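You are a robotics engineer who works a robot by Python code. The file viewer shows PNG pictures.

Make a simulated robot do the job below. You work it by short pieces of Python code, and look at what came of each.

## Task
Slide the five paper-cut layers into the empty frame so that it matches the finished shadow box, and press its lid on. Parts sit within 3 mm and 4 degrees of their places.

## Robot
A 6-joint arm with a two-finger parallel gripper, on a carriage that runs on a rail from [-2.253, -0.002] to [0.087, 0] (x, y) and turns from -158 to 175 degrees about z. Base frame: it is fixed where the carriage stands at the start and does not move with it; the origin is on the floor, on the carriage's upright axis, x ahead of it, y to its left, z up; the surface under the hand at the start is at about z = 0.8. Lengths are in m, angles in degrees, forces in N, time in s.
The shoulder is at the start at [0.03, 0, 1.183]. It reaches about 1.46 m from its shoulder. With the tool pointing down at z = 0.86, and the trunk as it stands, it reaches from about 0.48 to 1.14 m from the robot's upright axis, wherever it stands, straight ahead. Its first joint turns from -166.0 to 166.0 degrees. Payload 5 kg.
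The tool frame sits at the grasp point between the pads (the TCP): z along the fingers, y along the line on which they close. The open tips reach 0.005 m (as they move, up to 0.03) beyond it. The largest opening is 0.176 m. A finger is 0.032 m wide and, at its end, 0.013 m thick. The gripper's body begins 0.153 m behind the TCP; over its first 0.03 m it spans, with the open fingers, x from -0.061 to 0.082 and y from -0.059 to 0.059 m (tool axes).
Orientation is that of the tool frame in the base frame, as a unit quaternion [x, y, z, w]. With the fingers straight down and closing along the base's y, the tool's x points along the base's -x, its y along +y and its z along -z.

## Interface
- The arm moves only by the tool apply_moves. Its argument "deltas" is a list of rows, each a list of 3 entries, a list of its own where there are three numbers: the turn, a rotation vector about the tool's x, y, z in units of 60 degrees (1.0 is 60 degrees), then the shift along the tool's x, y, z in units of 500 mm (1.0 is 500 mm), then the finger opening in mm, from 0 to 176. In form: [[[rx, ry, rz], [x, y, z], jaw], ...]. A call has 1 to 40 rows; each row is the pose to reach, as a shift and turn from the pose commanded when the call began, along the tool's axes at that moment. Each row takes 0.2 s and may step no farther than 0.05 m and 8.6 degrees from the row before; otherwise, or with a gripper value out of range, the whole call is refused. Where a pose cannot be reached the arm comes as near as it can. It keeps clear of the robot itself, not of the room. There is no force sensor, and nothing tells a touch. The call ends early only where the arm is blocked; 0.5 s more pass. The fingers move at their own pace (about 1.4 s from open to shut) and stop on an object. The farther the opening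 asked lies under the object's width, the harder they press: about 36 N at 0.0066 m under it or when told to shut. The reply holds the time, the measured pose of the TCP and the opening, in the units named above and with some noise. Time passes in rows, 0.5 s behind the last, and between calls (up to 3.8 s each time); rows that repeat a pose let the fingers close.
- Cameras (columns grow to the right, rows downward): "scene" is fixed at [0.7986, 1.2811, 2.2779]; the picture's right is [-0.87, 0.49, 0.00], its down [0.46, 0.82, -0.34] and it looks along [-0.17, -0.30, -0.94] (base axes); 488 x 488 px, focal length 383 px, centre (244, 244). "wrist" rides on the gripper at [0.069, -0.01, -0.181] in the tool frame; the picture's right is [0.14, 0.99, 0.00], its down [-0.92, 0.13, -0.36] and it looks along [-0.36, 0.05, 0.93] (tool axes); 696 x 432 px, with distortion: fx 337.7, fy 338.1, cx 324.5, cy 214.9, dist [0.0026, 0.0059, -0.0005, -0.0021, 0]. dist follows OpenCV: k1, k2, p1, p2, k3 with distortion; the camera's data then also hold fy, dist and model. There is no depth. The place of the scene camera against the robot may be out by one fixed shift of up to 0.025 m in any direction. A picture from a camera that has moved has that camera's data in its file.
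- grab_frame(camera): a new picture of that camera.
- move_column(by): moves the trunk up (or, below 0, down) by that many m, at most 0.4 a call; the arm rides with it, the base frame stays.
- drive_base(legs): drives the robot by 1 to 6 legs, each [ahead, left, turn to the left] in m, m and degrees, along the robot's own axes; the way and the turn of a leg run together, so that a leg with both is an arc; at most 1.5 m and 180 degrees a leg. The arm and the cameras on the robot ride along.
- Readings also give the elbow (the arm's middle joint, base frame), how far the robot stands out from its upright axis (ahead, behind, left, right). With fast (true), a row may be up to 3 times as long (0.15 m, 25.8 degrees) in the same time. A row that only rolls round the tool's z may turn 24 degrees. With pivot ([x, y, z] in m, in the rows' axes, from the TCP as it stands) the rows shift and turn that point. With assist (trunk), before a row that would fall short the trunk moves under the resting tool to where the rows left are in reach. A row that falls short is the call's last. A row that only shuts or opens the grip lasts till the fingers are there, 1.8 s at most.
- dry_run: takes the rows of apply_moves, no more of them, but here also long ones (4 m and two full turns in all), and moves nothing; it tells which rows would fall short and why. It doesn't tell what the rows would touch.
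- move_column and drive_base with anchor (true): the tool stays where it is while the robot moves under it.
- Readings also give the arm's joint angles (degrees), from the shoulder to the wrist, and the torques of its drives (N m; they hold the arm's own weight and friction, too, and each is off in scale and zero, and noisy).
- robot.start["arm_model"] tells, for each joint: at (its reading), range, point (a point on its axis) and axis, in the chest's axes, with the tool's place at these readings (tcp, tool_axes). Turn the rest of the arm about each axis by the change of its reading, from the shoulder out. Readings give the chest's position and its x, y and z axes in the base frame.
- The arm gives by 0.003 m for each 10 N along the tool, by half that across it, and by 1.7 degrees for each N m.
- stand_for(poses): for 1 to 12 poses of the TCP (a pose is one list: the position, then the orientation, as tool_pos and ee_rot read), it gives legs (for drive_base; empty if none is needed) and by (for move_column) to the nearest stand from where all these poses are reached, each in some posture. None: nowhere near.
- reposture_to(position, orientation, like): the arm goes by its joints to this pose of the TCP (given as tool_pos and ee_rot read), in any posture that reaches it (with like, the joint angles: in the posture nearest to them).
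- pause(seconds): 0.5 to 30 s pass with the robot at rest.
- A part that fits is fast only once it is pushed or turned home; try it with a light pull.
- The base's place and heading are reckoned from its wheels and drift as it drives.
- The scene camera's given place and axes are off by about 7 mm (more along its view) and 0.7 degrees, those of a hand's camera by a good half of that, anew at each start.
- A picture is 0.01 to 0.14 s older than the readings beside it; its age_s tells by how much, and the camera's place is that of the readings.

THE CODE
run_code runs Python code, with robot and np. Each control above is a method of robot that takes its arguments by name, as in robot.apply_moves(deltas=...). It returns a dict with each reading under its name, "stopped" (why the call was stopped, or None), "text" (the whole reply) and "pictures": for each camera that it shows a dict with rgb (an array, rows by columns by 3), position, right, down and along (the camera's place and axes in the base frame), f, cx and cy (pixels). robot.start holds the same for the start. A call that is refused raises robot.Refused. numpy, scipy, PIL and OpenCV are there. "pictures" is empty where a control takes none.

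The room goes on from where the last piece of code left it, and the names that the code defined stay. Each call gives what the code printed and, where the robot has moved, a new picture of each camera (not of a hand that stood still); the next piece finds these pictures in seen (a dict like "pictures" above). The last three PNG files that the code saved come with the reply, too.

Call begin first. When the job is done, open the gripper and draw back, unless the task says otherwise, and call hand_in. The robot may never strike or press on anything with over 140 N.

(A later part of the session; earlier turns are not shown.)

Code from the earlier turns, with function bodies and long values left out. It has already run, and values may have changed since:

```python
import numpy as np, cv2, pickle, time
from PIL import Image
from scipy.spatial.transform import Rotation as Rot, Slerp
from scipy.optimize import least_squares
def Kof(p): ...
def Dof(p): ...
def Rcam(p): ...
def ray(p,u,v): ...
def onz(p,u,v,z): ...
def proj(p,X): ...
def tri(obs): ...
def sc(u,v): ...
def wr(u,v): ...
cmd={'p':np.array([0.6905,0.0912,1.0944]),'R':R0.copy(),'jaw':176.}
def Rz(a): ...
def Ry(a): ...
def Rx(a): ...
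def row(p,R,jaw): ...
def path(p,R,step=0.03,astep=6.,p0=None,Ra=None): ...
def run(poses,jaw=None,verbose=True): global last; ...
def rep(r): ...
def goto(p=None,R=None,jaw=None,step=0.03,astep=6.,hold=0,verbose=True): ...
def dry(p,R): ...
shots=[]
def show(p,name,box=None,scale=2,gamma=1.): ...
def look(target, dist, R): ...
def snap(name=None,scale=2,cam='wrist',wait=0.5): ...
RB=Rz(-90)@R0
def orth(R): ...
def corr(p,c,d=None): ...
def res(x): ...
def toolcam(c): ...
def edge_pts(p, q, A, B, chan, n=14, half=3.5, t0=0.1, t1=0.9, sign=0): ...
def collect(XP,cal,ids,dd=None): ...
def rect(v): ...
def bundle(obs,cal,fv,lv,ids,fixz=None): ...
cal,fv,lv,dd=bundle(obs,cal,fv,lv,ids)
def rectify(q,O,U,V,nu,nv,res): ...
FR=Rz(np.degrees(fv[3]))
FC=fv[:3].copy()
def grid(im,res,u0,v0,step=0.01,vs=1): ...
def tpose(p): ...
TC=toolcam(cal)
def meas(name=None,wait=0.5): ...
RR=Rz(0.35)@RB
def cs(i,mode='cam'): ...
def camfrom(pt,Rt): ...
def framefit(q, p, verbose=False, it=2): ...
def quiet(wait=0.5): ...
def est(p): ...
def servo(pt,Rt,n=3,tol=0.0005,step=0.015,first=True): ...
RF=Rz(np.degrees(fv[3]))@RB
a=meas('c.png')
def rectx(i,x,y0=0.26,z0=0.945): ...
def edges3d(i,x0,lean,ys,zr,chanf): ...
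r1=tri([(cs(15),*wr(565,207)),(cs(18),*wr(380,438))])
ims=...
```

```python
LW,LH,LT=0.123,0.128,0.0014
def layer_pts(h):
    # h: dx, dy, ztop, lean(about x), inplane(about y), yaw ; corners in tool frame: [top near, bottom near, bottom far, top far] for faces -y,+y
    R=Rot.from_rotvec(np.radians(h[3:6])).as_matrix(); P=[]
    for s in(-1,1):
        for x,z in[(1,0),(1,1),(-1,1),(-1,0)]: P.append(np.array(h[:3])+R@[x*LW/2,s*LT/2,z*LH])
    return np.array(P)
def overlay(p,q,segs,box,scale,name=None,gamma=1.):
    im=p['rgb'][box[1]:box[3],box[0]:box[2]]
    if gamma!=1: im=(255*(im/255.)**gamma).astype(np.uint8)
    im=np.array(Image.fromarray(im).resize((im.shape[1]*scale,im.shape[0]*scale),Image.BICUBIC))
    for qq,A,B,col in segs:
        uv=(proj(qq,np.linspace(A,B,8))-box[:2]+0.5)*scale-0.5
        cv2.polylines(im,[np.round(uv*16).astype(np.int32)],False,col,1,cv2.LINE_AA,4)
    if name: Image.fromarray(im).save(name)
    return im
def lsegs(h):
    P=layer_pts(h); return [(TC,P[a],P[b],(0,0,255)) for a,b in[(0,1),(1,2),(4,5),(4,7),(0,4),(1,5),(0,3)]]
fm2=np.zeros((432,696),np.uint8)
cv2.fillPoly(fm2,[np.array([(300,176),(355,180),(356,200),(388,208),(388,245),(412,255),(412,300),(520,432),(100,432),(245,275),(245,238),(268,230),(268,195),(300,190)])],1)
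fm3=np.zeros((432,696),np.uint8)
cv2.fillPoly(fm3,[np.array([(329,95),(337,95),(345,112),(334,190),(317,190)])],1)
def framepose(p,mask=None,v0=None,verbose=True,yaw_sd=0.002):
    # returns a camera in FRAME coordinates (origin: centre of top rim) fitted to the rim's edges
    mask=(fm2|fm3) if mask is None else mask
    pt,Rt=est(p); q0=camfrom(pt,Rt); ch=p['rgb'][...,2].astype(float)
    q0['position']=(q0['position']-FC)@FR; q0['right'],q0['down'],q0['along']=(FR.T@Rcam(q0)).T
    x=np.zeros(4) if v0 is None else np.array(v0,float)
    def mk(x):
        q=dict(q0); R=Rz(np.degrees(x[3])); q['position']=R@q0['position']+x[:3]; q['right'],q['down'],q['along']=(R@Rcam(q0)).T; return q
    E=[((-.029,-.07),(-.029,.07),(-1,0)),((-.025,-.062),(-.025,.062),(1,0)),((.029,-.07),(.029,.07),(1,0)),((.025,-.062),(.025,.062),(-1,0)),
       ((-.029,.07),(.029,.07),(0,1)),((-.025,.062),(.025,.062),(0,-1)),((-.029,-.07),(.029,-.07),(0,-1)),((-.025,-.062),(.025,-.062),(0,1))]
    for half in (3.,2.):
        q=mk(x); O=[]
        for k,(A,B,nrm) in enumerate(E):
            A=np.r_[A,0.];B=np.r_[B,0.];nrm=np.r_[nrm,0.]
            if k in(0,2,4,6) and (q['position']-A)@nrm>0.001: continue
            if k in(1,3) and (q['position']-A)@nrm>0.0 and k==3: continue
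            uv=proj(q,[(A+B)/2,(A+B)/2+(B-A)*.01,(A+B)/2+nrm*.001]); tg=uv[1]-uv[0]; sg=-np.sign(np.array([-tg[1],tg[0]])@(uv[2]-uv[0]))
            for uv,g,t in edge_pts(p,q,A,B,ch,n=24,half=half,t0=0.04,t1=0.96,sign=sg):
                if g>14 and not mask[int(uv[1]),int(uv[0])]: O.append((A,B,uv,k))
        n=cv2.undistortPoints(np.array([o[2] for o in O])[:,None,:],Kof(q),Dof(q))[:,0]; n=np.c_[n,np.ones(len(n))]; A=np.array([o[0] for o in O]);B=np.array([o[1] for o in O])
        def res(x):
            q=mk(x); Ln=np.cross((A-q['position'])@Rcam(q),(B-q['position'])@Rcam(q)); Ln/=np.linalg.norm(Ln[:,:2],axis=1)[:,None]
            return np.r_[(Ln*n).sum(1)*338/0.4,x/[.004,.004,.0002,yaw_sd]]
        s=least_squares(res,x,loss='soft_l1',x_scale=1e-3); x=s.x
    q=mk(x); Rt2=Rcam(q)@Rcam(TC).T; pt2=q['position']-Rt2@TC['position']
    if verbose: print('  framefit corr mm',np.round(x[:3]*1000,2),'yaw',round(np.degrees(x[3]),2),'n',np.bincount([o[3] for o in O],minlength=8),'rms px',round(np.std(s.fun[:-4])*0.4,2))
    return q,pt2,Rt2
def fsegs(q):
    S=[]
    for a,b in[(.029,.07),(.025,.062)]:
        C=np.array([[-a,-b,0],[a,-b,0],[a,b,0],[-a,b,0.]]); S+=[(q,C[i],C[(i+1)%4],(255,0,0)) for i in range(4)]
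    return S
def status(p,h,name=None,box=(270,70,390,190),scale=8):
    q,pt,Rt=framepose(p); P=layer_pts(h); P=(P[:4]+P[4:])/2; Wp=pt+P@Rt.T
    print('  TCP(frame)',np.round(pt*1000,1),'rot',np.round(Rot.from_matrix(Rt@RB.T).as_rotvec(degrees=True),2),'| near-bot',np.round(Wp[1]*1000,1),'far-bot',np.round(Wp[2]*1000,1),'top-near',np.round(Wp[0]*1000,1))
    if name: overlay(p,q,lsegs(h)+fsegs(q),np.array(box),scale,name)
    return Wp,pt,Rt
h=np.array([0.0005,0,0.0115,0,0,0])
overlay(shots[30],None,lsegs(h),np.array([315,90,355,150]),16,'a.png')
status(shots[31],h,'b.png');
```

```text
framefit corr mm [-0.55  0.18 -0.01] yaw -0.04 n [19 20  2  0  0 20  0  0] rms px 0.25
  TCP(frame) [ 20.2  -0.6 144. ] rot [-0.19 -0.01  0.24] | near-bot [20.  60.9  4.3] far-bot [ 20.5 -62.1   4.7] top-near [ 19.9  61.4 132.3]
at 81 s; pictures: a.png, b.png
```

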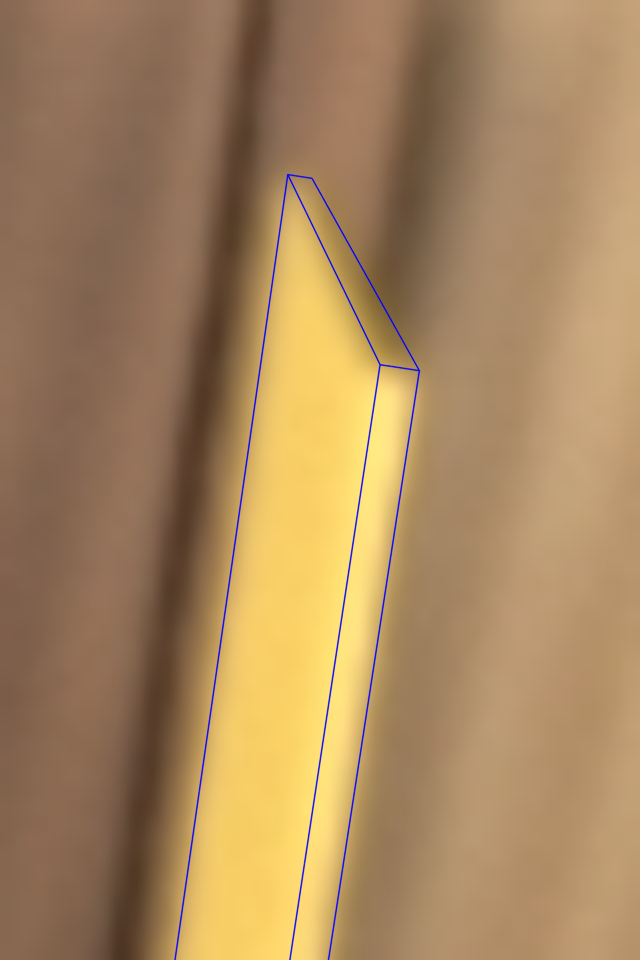

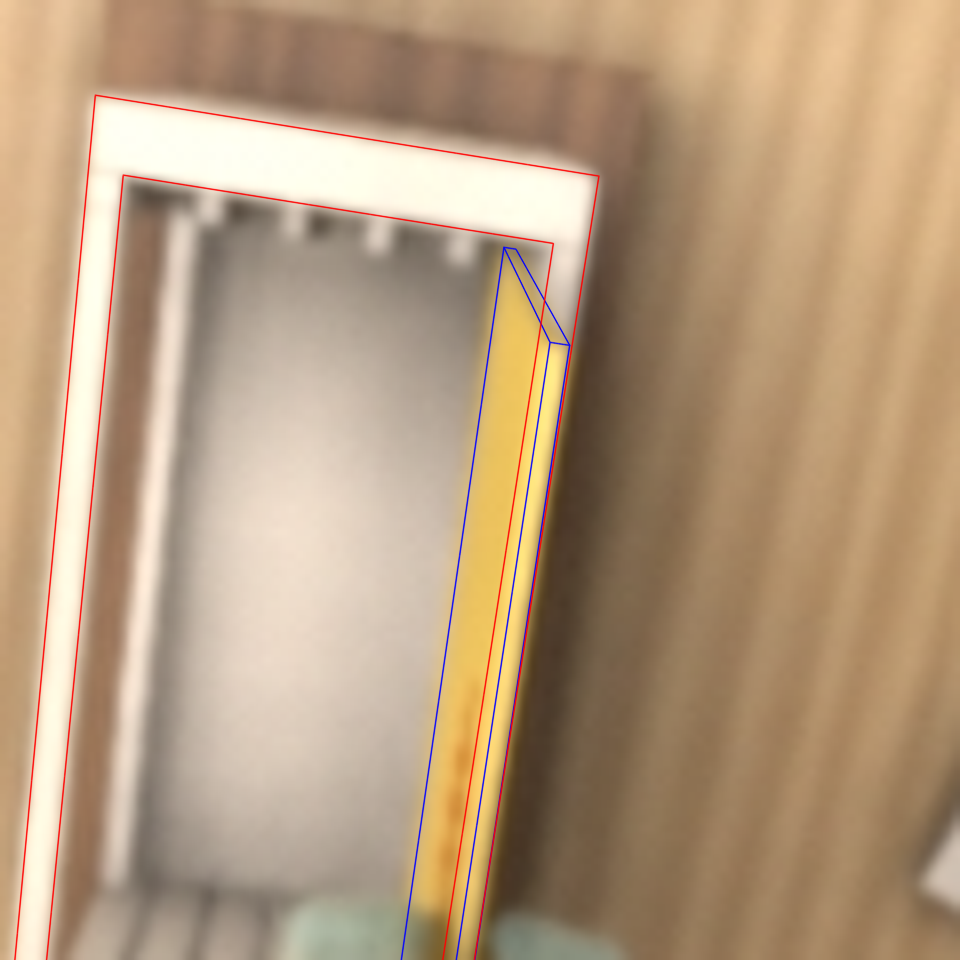

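```python
h=np.array([0.0002,0,0.0115,0.3,0.2,0])
def target(h,sx,far_y,far_z,tilt):
    # world TCP pose that puts the far bottom corner at (sx,far_y,far_z) in frame coordinates, layer tilted in its plane
    Rl=Rot.from_rotvec(np.radians(h[3:6])).as_matrix(); Rt=Rx(tilt)@RB@Rl.T
    P=layer_pts(h); fb=(P[2]+P[6])/2
    return FC+FR@(np.array([sx,far_y,far_z])-Rt@fb),FR@Rt
bias=np.zeros(3)
def go(sx,fy,fz,tilt,step=0.004,name=None,look=True,astep=1.5):
    p,R=target(h,sx,fy,fz,tilt); goto(p+bias,R,step=step,astep=astep,verbose=False)
    if look:
        a=quiet(); print('shot',len(shots)-1,'want far',np.round(np.array([sx,fy,fz])*1000,1),'w',a['r']['gripper_width'],'tq',a['r']['joint torques']); return status(a,h,name)
goto(cmd['p']+[0,0,0.008],step=0.004,verbose=False)
go(0.02,-0.059,0.010,3.5,step=0.006)
go(0.02,-0.059,0.003,3.5,name='a.png');
```

```text
shot 32 want far [ 20. -59.  10.] w 0.0014 tq [0.04, -56.8, 1.14, -17.43, -0.13, 0.19, -0.14]
  framefit corr mm [-0.21 -0.04 -0.02] yaw -0.01 n [20 19  1  0 24 21  0  0] rms px 0.17
  TCP(frame) [ 20.4  -7.2 152.8] rot [ 3.38 -0.53 -0.16] | near-bot [21.2 63.  17.4] far-bot [ 20.9 -59.7   9.8] top-near [ 20.7  55.  145.2]
shot 33 want far [ 20. -59.   3.] w 0.0014 tq [0.67, -56.76, 1.01, -16.67, 0.18, 0.13, 0.14]
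  framefit corr mm [-0.51  0.3  -0.01] yaw -0.02 n [19 19  1  0 24 20  0  0] rms px 0.18
  TCP(frame) [ 19.1  -6.6 145.1] rot [ 3.33 -0.64 -0.12] | near-bot [20.2 63.6  9.7] far-bot [ 19.9 -59.2   2.1] top-near [ 19.4  55.7 137.4]
at 85 s; pictures: scene, wrist, a.png
```

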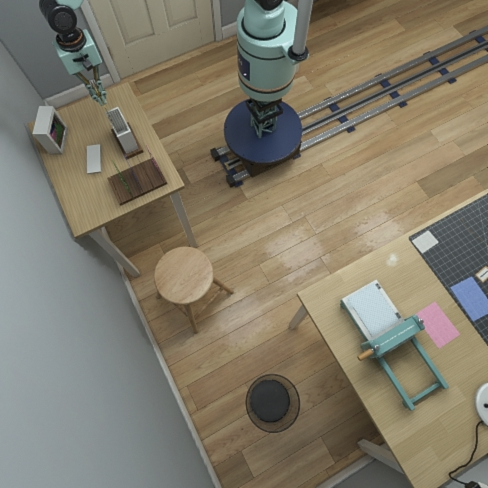

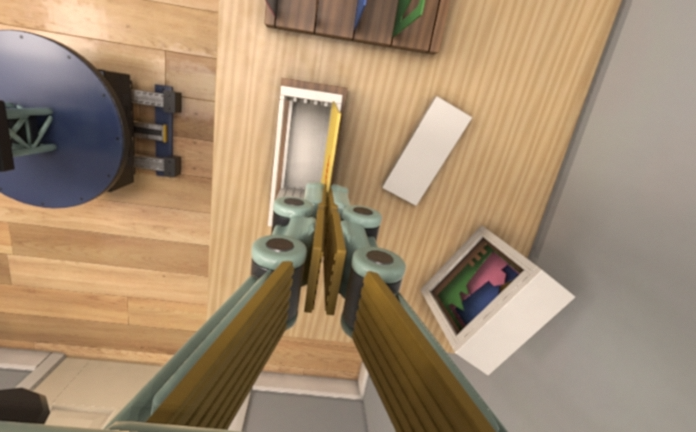

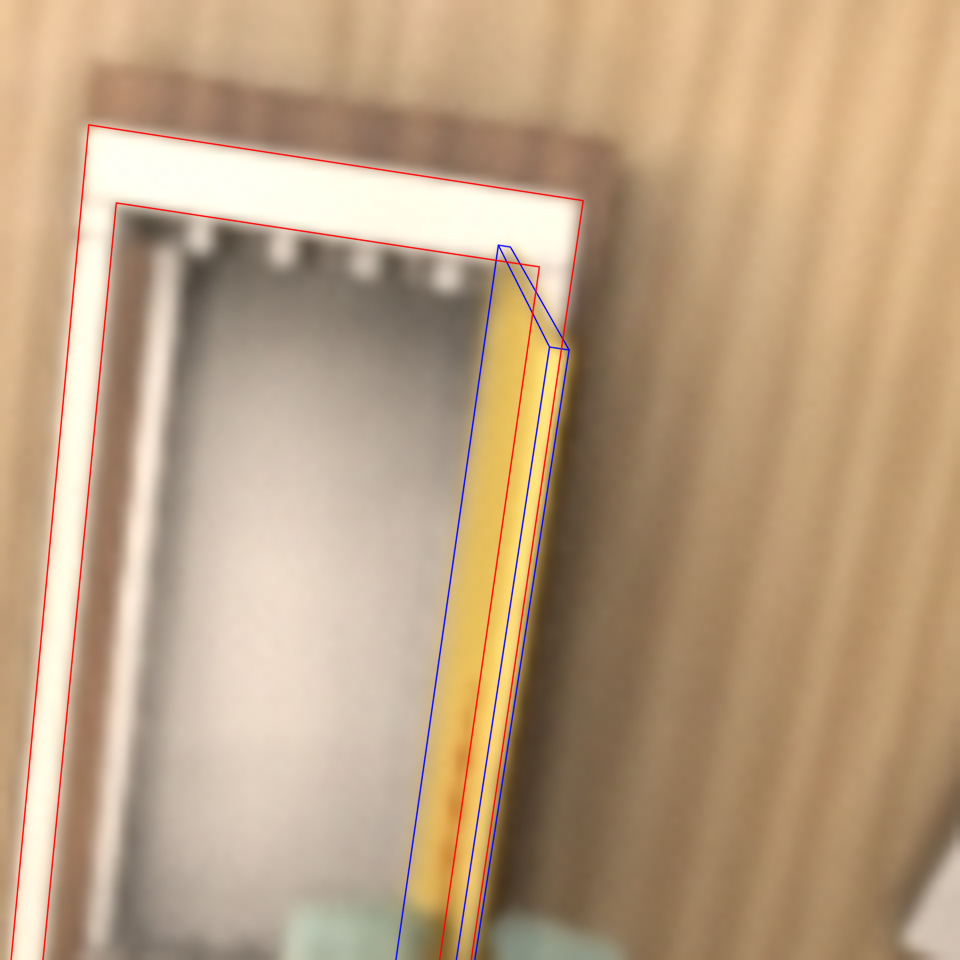

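```python
go(0.02,-0.059,-0.003,3.5,step=0.002)
go(0.02,-0.0618,-0.003,3.5,step=0.001,name='a.png');
```

```text
shot 34 want far [ 20. -59.  -3.] w 0.0014 tq [-0.2, -58.0, 1.82, -16.76, 0.05, 0.25, -0.16]
  framefit corr mm [ 0.25  1.08 -0.02] yaw -0.06 n [21 19  1  0 24 20  0  0] rms px 0.2
  TCP(frame) [ 19.4  -6.6 139.7] rot [ 3.34 -0.55 -0.08] | near-bot [20.1 63.5  4.2] far-bot [ 20.  -59.2  -3.4] top-near [ 19.6  55.6 132. ]
shot 35 want far [ 20.  -61.8  -3. ] w 0.0014 tq [0.4, -56.96, 0.14, -16.4, 0.01, 0.22, -0.01]
  framefit corr mm [ 0.23  0.33 -0.01] yaw -0.05 n [22 19  1  0 24 20  0  0] rms px 0.19
  TCP(frame) [ 19.9  -8.6 139.2] rot [ 3.35 -0.53 -0.1 ] | near-bot [20.6 61.5  3.7] far-bot [ 20.5 -61.2  -3.9] top-near [ 20.1  53.6 131.5]
at 88 s; pictures: scene, wrist, a.png
```

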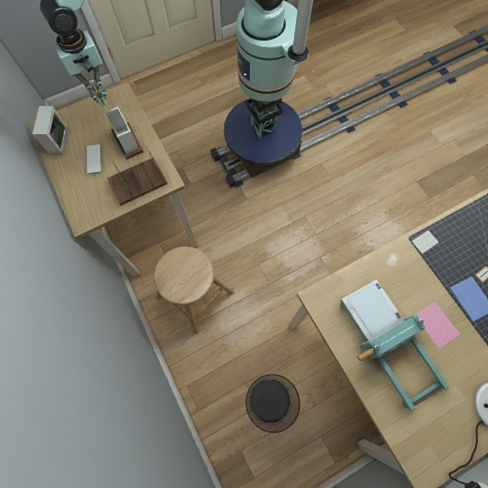

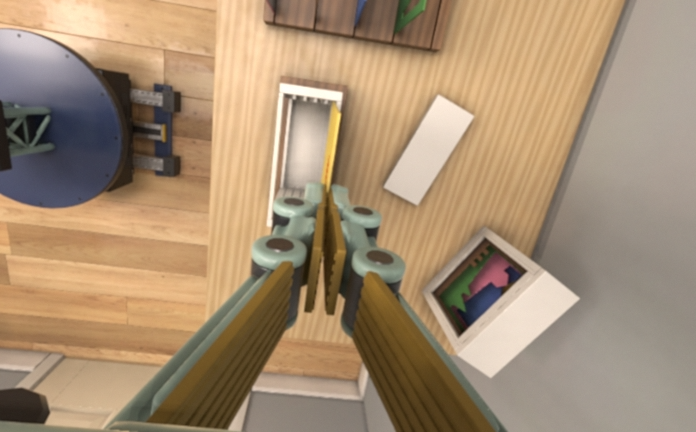

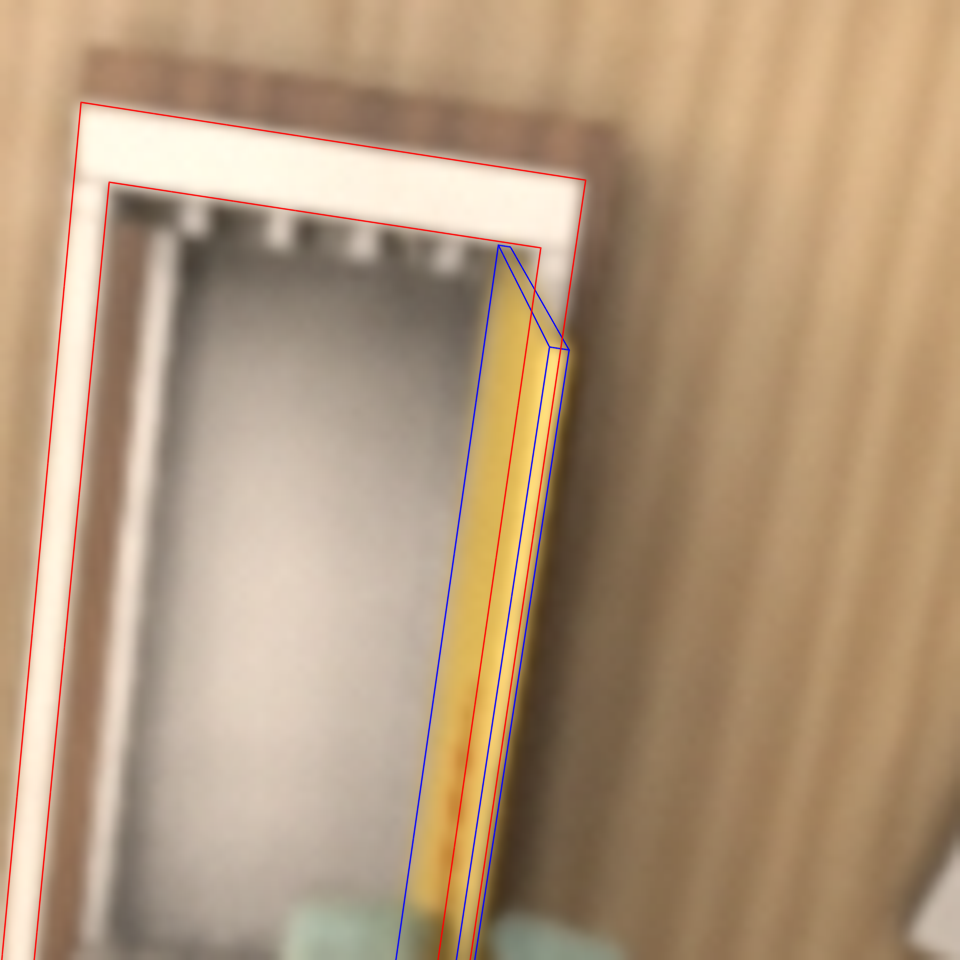

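```python
go(0.02,-0.0623,-0.004,3.5,step=0.001)
go(0.02,-0.0620,-0.009,2.8,step=0.001,name='a.png');
```

```text
shot 36 want far [ 20.  -62.3  -4. ] w 0.0014 tq [0.14, -57.73, 1.72, -16.31, -0.07, 0.34, 0.0]
  framefit corr mm [ 0.51  0.49 -0.06] yaw -0.01 n [23 19  1  0 24 21  1  0] rms px 0.26
  TCP(frame) [ 20.7  -9.6 140. ] rot [ 3.36 -0.54 -0.1 ] | near-bot [21.4 60.6  4.6] far-bot [ 21.2 -62.1  -3.1] top-near [ 20.9  52.7 132.3]
shot 37 want far [ 20. -62.  -9.] w 0.0014 tq [0.93, -58.28, 2.06, -15.83, -0.06, 0.22, 0.17]
  framefit corr mm [-0.88  0.17 -0.03] yaw 0.11 n [21 19  2  0 24 20  0  0] rms px 0.22
  TCP(frame) [ 19.8  -7.3 132.9] rot [ 2.61 -0.2  -0.04] | near-bot [19.6 61.1 -3.4] far-bot [ 19.5 -61.8  -9.4] top-near [ 19.9  54.8 124.5]
at 91 s; pictures: scene, wrist, a.png
```

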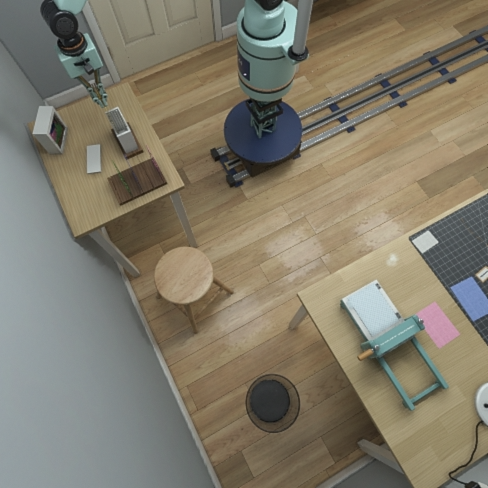

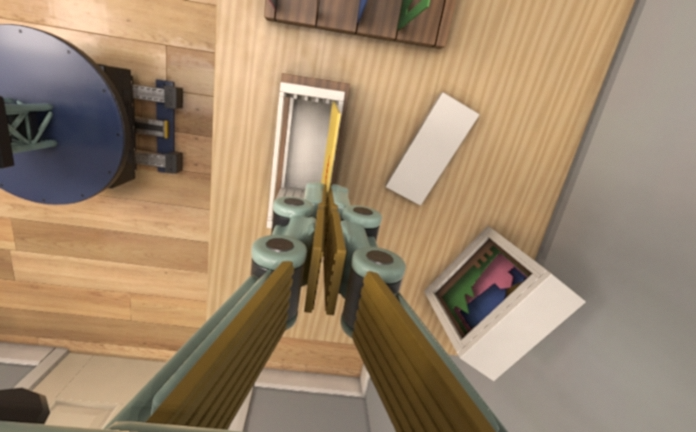

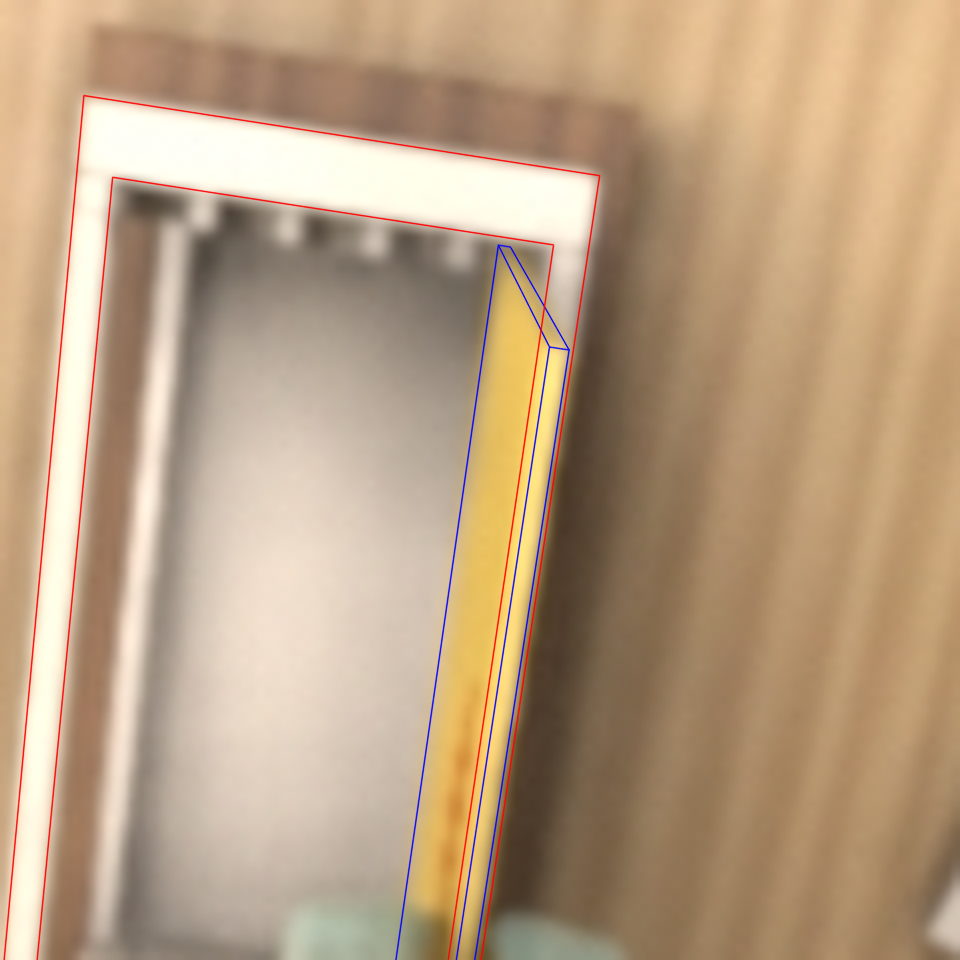

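```python
go(0.02,-0.0617,-0.013,0.0,step=0.001,astep=0.5)
go(0.02,-0.0616,-0.025,0.0,step=0.002,name='a.png')
go(0.02,-0.0616,-0.05,0.0,step=0.004,name='b.png');
```

```text
shot 38 want far [ 20.  -61.7 -13. ] w 0.0014 tq [0.39, -58.63, 0.95, -16.15, -0.19, 0.42, -0.1]
  framefit corr mm [-0.4  -0.12  0.  ] yaw 0.06 n [24 18  1  0  0 20  1  0] rms px 0.24
  TCP(frame) [ 20.   -1.  126.6] rot [ 0.09 -0.41 -0.11] | near-bot [ 20.5  61.4 -12.6] far-bot [ 20.2 -61.6 -13.3] top-near [ 20.2  60.8 115.4]
shot 39 want far [ 20.  -61.6 -25. ] w 0.0014 tq [-0.15, -58.15, 1.29, -15.91, 0.14, -0.11, -0.19]
  framefit corr mm [-0.23  0.52 -0.02] yaw 0.04 n [24 18  2  0  0 20  0  0] rms px 0.23
  TCP(frame) [ 20.1  -0.5 115.1] rot [-0.19 -0.25 -0.09] | near-bot [ 20.1  61.2 -24.4] far-bot [ 19.9 -61.8 -24.4] top-near [ 20.2  61.2 103.6]
shot 40 want far [ 20.  -61.6 -50. ] w 0.0014 tq [0.51, -59.24, 1.96, -15.54, -0.17, 0.08, 0.1]
  framefit corr mm [-0.97  0.96 -0.03] yaw -0.04 n [22 22  2  0  0 19  0  0] rms px 0.21
  TCP(frame) [20.1 -0.2 89.1] rot [-0.37 -0.13 -0.09] | near-bot [ 19.9  61.1 -50.6] far-bot [ 19.7 -61.9 -50.2] top-near [20.3 61.5 77.4]
at 98 s; pictures: scene, wrist, a.png, b.png
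```

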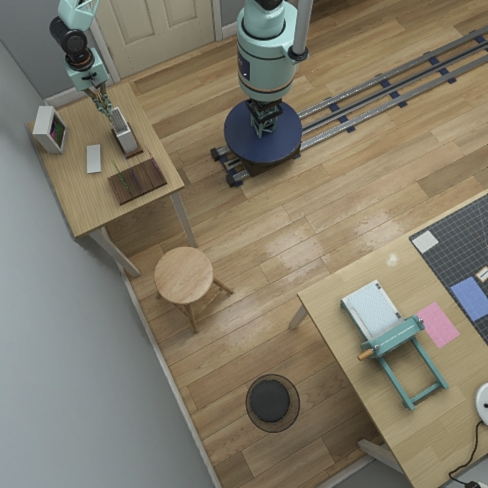

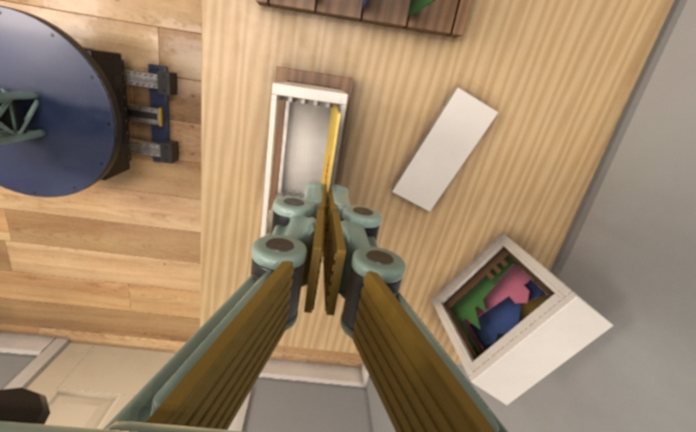

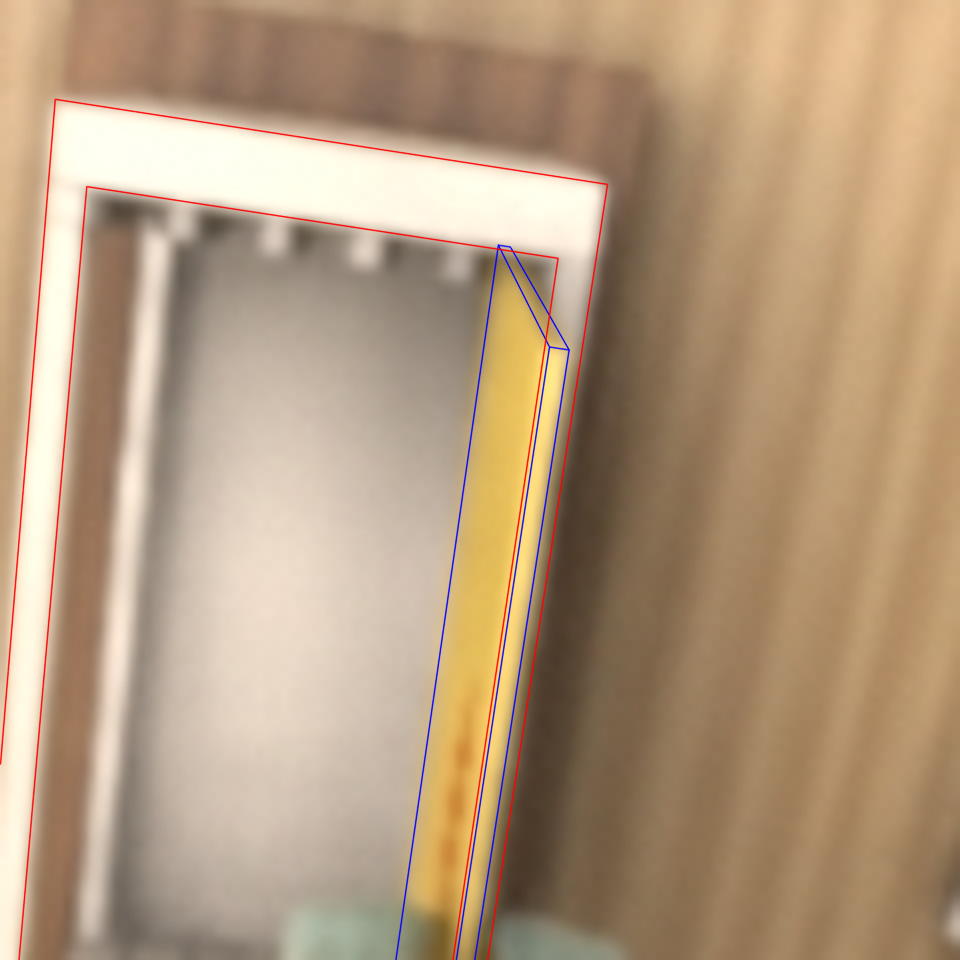

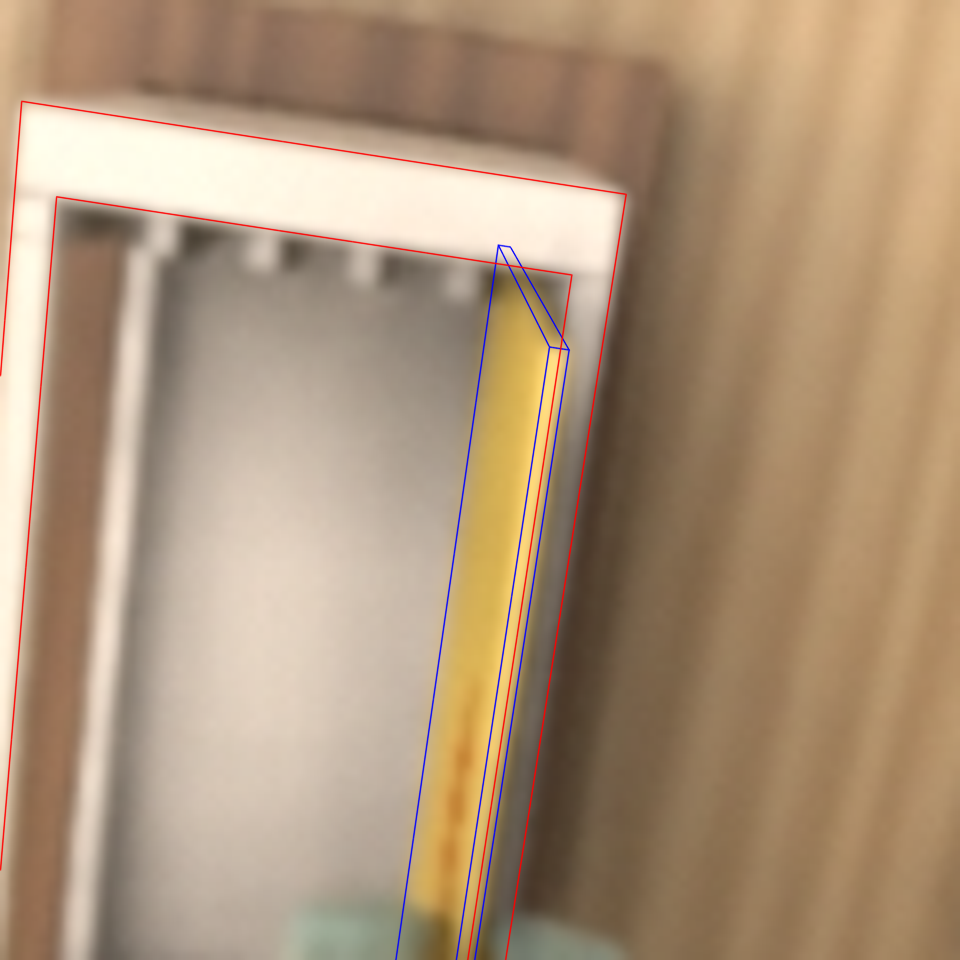

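```python
go(0.02,-0.0615,-0.08,0.0,step=0.005)
go(0.02,-0.0615,-0.1115,0.0,step=0.004)
show(shots[-1],'a.png',box=(220,60,420,330),scale=4)
goto(jaw=10,hold=3,verbose=False)
a=quiet(); print(a['r']['gripper_width']); show(a,'b.png',box=(220,60,420,330),scale=4)
```

```text
shot 41 want far [ 20.  -61.5 -80. ] w 0.0014 tq [0.18, -59.24, 1.59, -16.1, -0.16, 0.04, -0.04]
  framefit corr mm [-0.8   0.28 -0.09] yaw 0.04 n [20 21  9  0  0 19  0  0] rms px 0.19
  TCP(frame) [20.6 -0.2 60.1] rot [-0.4  -0.1  -0.09] | near-bot [ 20.3  61.  -79.6] far-bot [ 20.1 -62.  -79.2] top-near [20.7 61.5 48.4]
shot 42 want far [  20.   -61.5 -111.5] w 0.0014 tq [-0.11, -60.36, -0.38, -14.91, 0.34, 0.28, -0.63]
  framefit corr mm [-0.52  0.67 -0.1 ] yaw 0.06 n [18 18  9  0  0 19  0  0] rms px 0.14
  TCP(frame) [20.3 -0.4 28. ] rot [-0.26 -0.24 -0.07] | near-bot [  20.3   61.2 -111.6] far-bot [  20.1  -61.8 -111.5] top-near [20.4 61.3 16.4]
0.0099
at 105 s; pictures: scene, wrist, a.png, b.png
```

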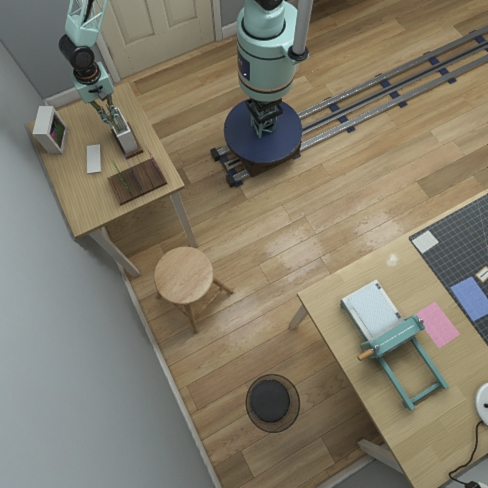

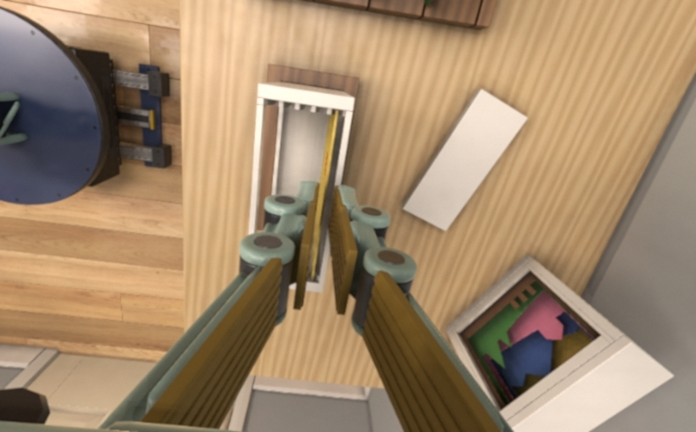

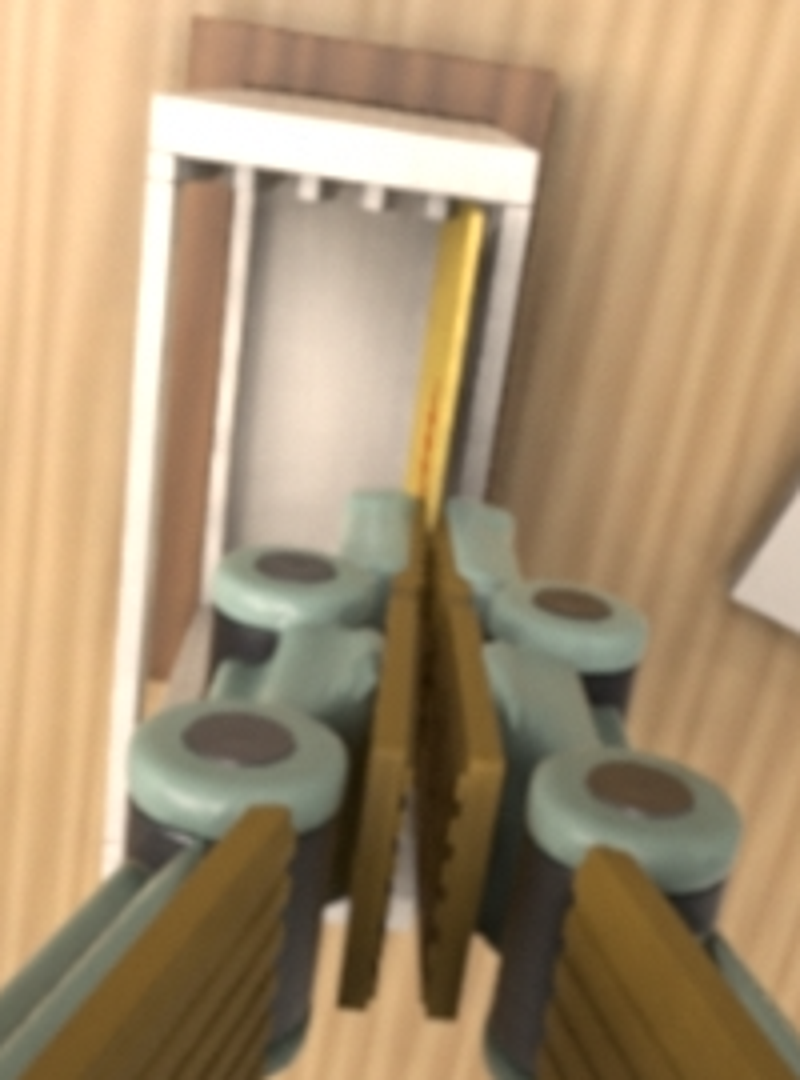

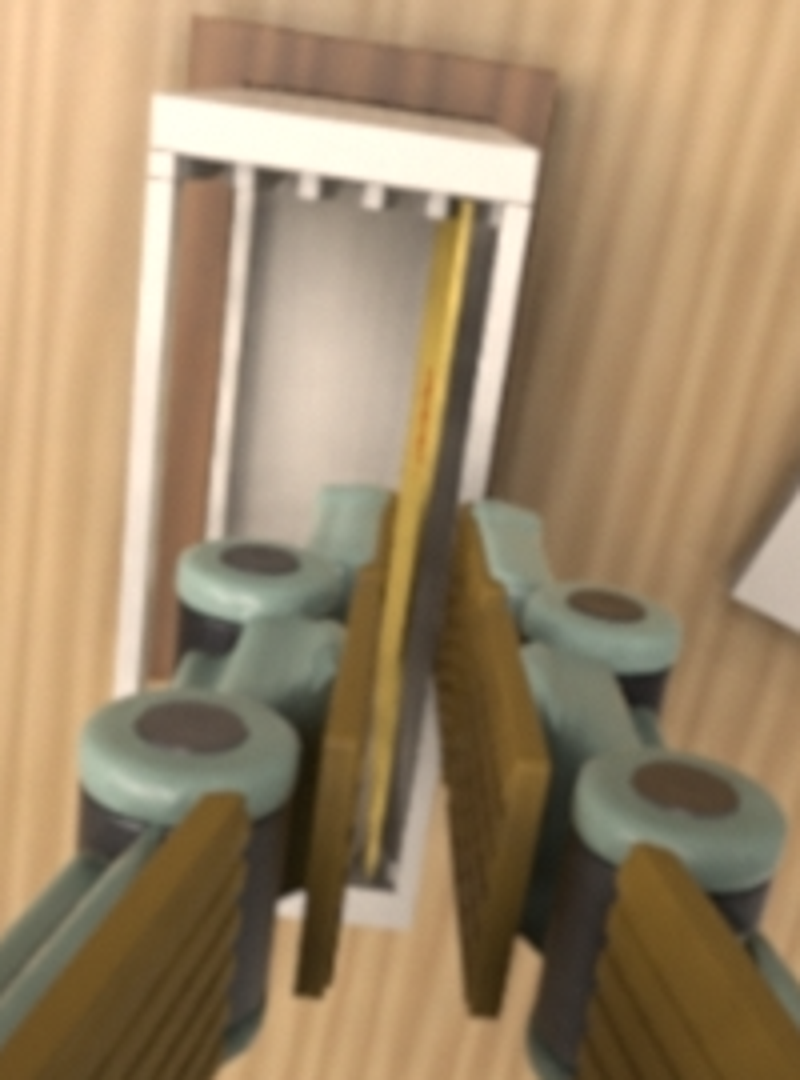

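```python
def pick(x,yc=0.3307,zg=0.945):
    goto(cmd['p']*[1,1,0]+[0,0,max(1.0,cmd['p'][2])],step=0.01,verbose=False)
    goto([x,yc,1.0],RR,jaw=24,step=0.025,verbose=False)
    goto([x,yc,0.965],RR,step=0.012,verbose=False)
    goto([x,yc,zg],RR,step=0.004,verbose=False)
    a=meas(); show(a,'a.png',box=(230,60,430,330),scale=3)
    pt,Rt=est(a)
    goto(jaw=8,hold=2,verbose=False); goto(jaw=0,hold=3,verbose=False)
    b=meas()
    goto(cmd['p']+[0,0,0.025],step=0.005,verbose=False)
    goto([x,yc,1.11],step=0.02,verbose=False)
    c=meas()
    rx=Rot.from_matrix(tpose(b)[1]@RB.T).as_rotvec(degrees=True)[0]
    hh=np.array([0.0002,0,(pt[2]+est(b)[0][2])/2-0.933,0.,-rx,0]); print('h0',hh)
    return hh,c
h,c=pick(0.8263)
overlay(c,None,lsegs(h),np.array([315,90,355,150]),16,'b.png');
```

```text
shot 44 t 111.0 pos [0.827, 0.3304, 0.9453] err mm [ 0.7 -0.3  0.3] deg [ 0.08  0.08 -0.03] w 0.0241 q [-22.5, 47.4, 0.0, 89.4, 0.2, 43.3, 111.9]
   cam-based [0.8261 0.3304 0.9443] err [-0.2 -0.3 -0.7] [0.15 0.11 0.04]
shot 45 t 114.1 pos [0.827, 0.3304, 0.9452] err mm [ 0.7 -0.3  0.2] deg [ 0.16  0.16 -0.03] w 0.0014 q [-22.5, 47.4, 0.0, 89.5, 0.2, 43.3, 112.0]
   cam-based [0.8261 0.3305 0.9442] err [-0.2 -0.2 -0.8] [ 0.14  0.1  -0.07]
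shot 46 t 118.3 pos [0.8274, 0.3323, 1.1111] err mm [1.1 1.6 1.1] deg [0.08 0.08 0.14] w 0.0014 q [-22.5, 39.0, 0.0, 83.8, 0.1, 57.3, 112.0]
   cam-based [0.8265 0.3309 1.11  ] err [ 0.2  0.2 -0. ] [0.08 0.26 0.04]
h0 [ 0.0002  0.      0.0115  0.     -0.1445  0.    ]
at 118 s; pictures: scene, wrist, a.png, b.png
```

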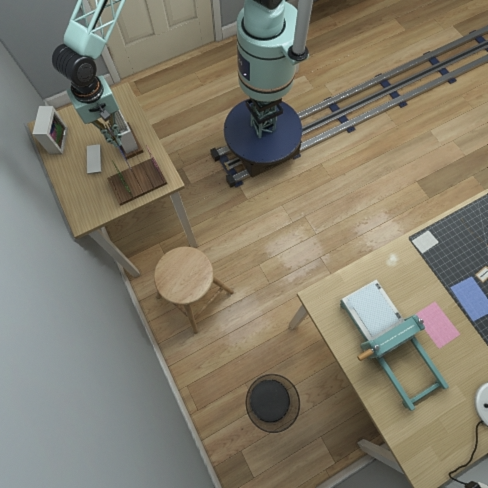

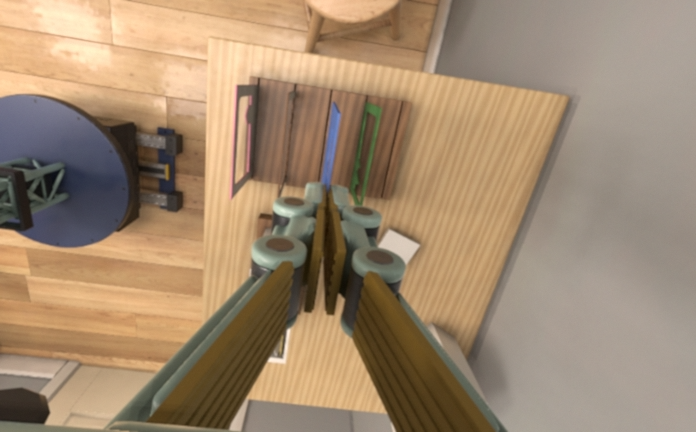

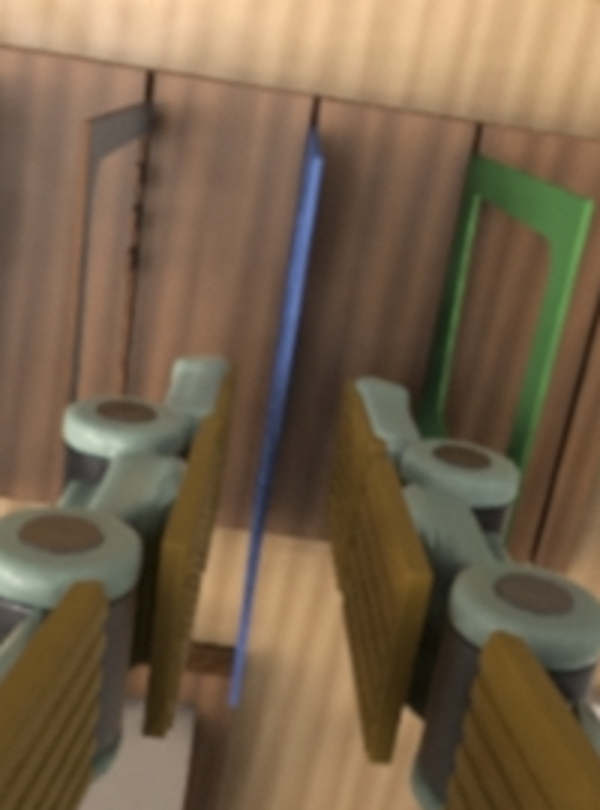

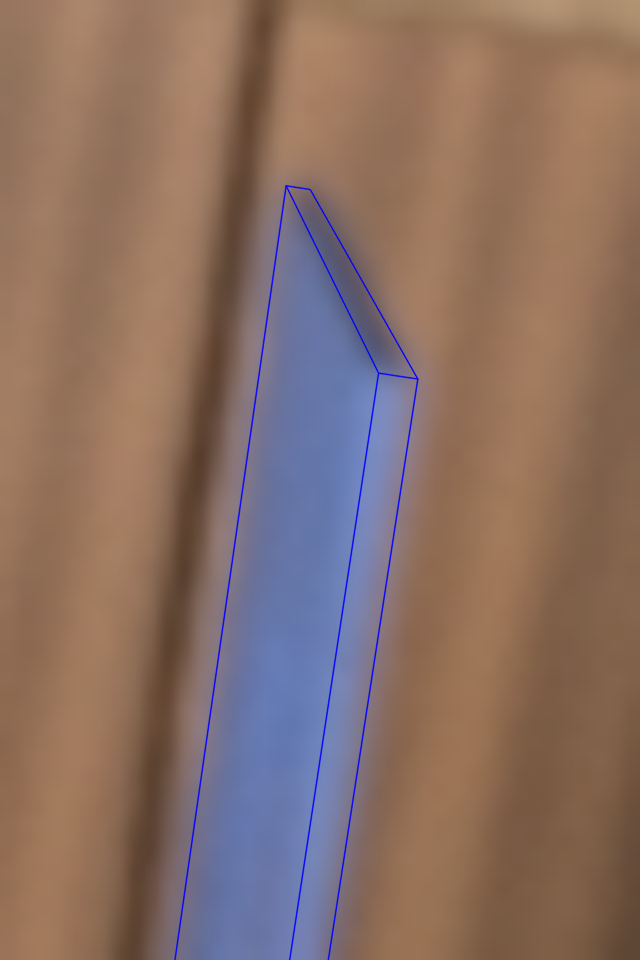

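```python
def approach(sx):
    global bias
    bias=np.zeros(3)
    p,R=target(h,sx,-0.059,0.022,3.5)
    goto(p,R,step=0.02,verbose=False)
    go(sx,-0.059,0.010,3.5,step=0.005,look=False)
    Wp,pt,Rt=go(sx,-0.059,0.004,3.5,step=0.003)
    ex=(Wp[1][0]+Wp[2][0])/2-sx; ey=Wp[2][1]+0.059
    assert abs(ex)<0.002 and abs(ey)<0.0018,(ex,ey)
    go(sx,-0.059,-0.003,3.5,step=0.002,look=False)
    fy=-0.062
    for k in range(3):
        Wp,pt,Rt=go(sx,fy,-0.003,3.5,step=0.001,name='a.png')
        if Wp[1][1]<0.0613: break
        fy-=min(0.0008,Wp[1][1]-0.061)
    return fy
h[3]=0.1
fy=approach(0.01); print(fy)
```

```text
shot 47 want far [ 10. -59.   4.] w 0.0014 tq [0.29, -56.58, 0.84, -16.62, -0.03, 0.38, 0.22]
  framefit corr mm [-0.45  0.53 -0.05] yaw -0.02 n [18 18 14  0 21 17  0  0] rms px 0.22
  TCP(frame) [ 10.2  -5.8 147.6] rot [ 3.7  -0.37 -0.14] | near-bot [11.1 64.5 12.2] far-bot [ 10.8 -58.3   4.6] top-near [ 10.5  56.5 140. ]
shot 48 want far [ 10. -62.  -3.] w 0.0014 tq [0.29, -55.7, 0.85, -15.97, 0.02, 0.3, 0.02]
  framefit corr mm [-0.08  1.01 -0.02] yaw 0.03 n [18 18 14  0 24 18  0  0] rms px 0.19
  TCP(frame) [ 10.2  -8.4 140.1] rot [ 3.58 -0.39 -0.13] | near-bot [11.1 61.6  4.5] far-bot [ 10.8 -61.2  -2.9] top-near [ 10.4  53.9 132.3]
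shot 49 want far [ 10.  -62.6  -3. ] w 0.0014 tq [1.19, -55.86, 0.65, -16.39, -0.01, 0.13, 0.18]
  framefit corr mm [-0.53  0.61 -0.01] yaw -0.05 n [18 19 14  0 24 19  0  0] rms px 0.19
  TCP(frame) [ 10.5  -9.9 139.6] rot [ 3.67 -0.45 -0.1 ] | near-bot [11.5 60.3  4.1] far-bot [ 11.3 -62.5  -3.4] top-near [ 10.7  52.4 131.9]
-0.06261207110373078
at 126 s; pictures: scene, wrist, a.png
```

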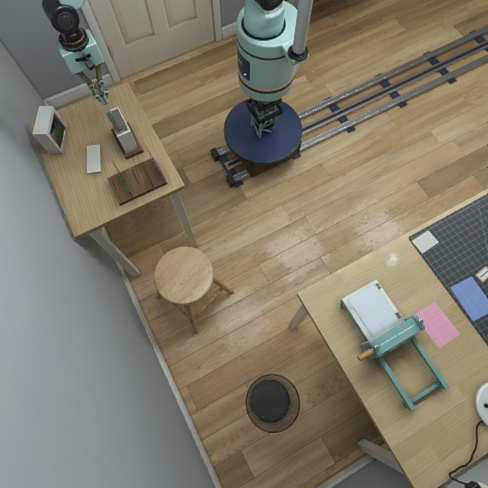

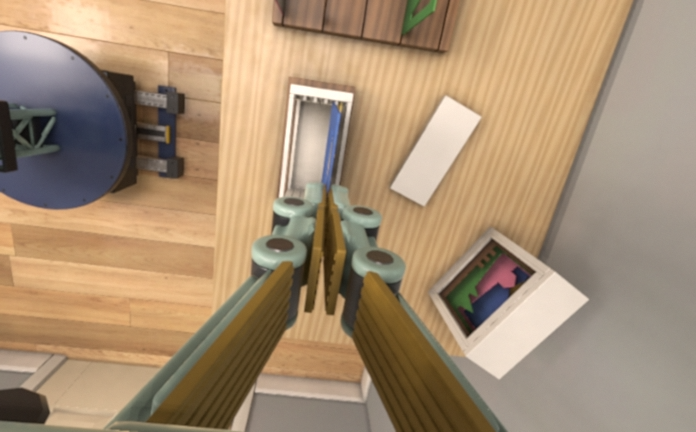

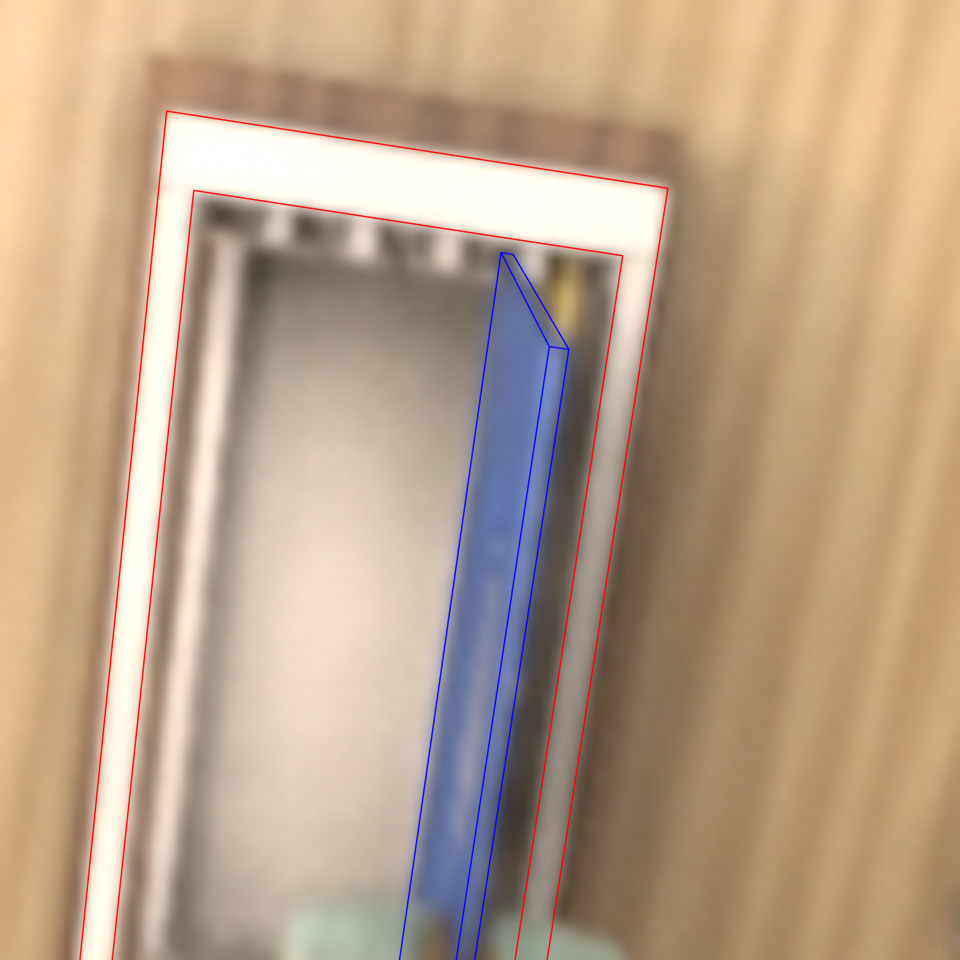

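```python
def enter(sx,fy):
    go(sx,max(fy,-0.0622),-0.009,2.8,step=0.001)
    go(sx,-0.0617,-0.013,0.0,step=0.001,astep=0.5,look=False)
    go(sx,-0.0616,-0.025,0.0,step=0.002,name='a.png')
    go(sx,-0.0616,-0.05,0.0,step=0.004,name='b.png')
bias=np.array([-0.0004,0,0])
enter(0.01,fy)
```

```text
shot 50 want far [ 10.  -62.2  -9. ] w 0.0014 tq [0.17, -55.95, 2.03, -16.98, 0.05, 0.3, 0.1]
  framefit corr mm [0.09 0.54 0.01] yaw -0.06 n [17 18 13  0 24 18  0  0] rms px 0.16
  TCP(frame) [  9.9  -7.2 133.4] rot [ 3.14 -0.12 -0.13] | near-bot [10.2 61.7 -2.7] far-bot [  9.9 -61.1  -9.2] top-near [ 10.1  55.  125.1]
shot 51 want far [ 10.  -61.6 -25. ] w 0.0014 tq [1.16, -57.85, 0.49, -16.21, -0.21, 0.32, -0.1]
  framefit corr mm [-0.59  0.42  0.04] yaw 0.03 n [17 17 13  0  0 18  0  0] rms px 0.17
  TCP(frame) [  9.3  -1.  114.8] rot [ 0.15 -0.22 -0.17] | near-bot [  9.8  60.7 -24.7] far-bot [  9.4 -62.3 -24.7] top-near [  9.5  60.7 103.3]
shot 52 want far [ 10.  -61.6 -50. ] w 0.0014 tq [0.85, -58.93, 0.82, -15.13, -0.16, 0.36, -0.12]
  framefit corr mm [-0.16  1.12  0.03] yaw 0.04 n [15 15 11  0  0 18  0  0] rms px 0.14
  TCP(frame) [ 9.6 -0.2 89.5] rot [ 0.11 -0.19 -0.15] | near-bot [ 10.   61.4 -50. ] far-bot [  9.7 -61.6 -49.9] top-near [ 9.8 61.5 78. ]
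at 136 s; pictures: scene, wrist, a.png, b.png
```

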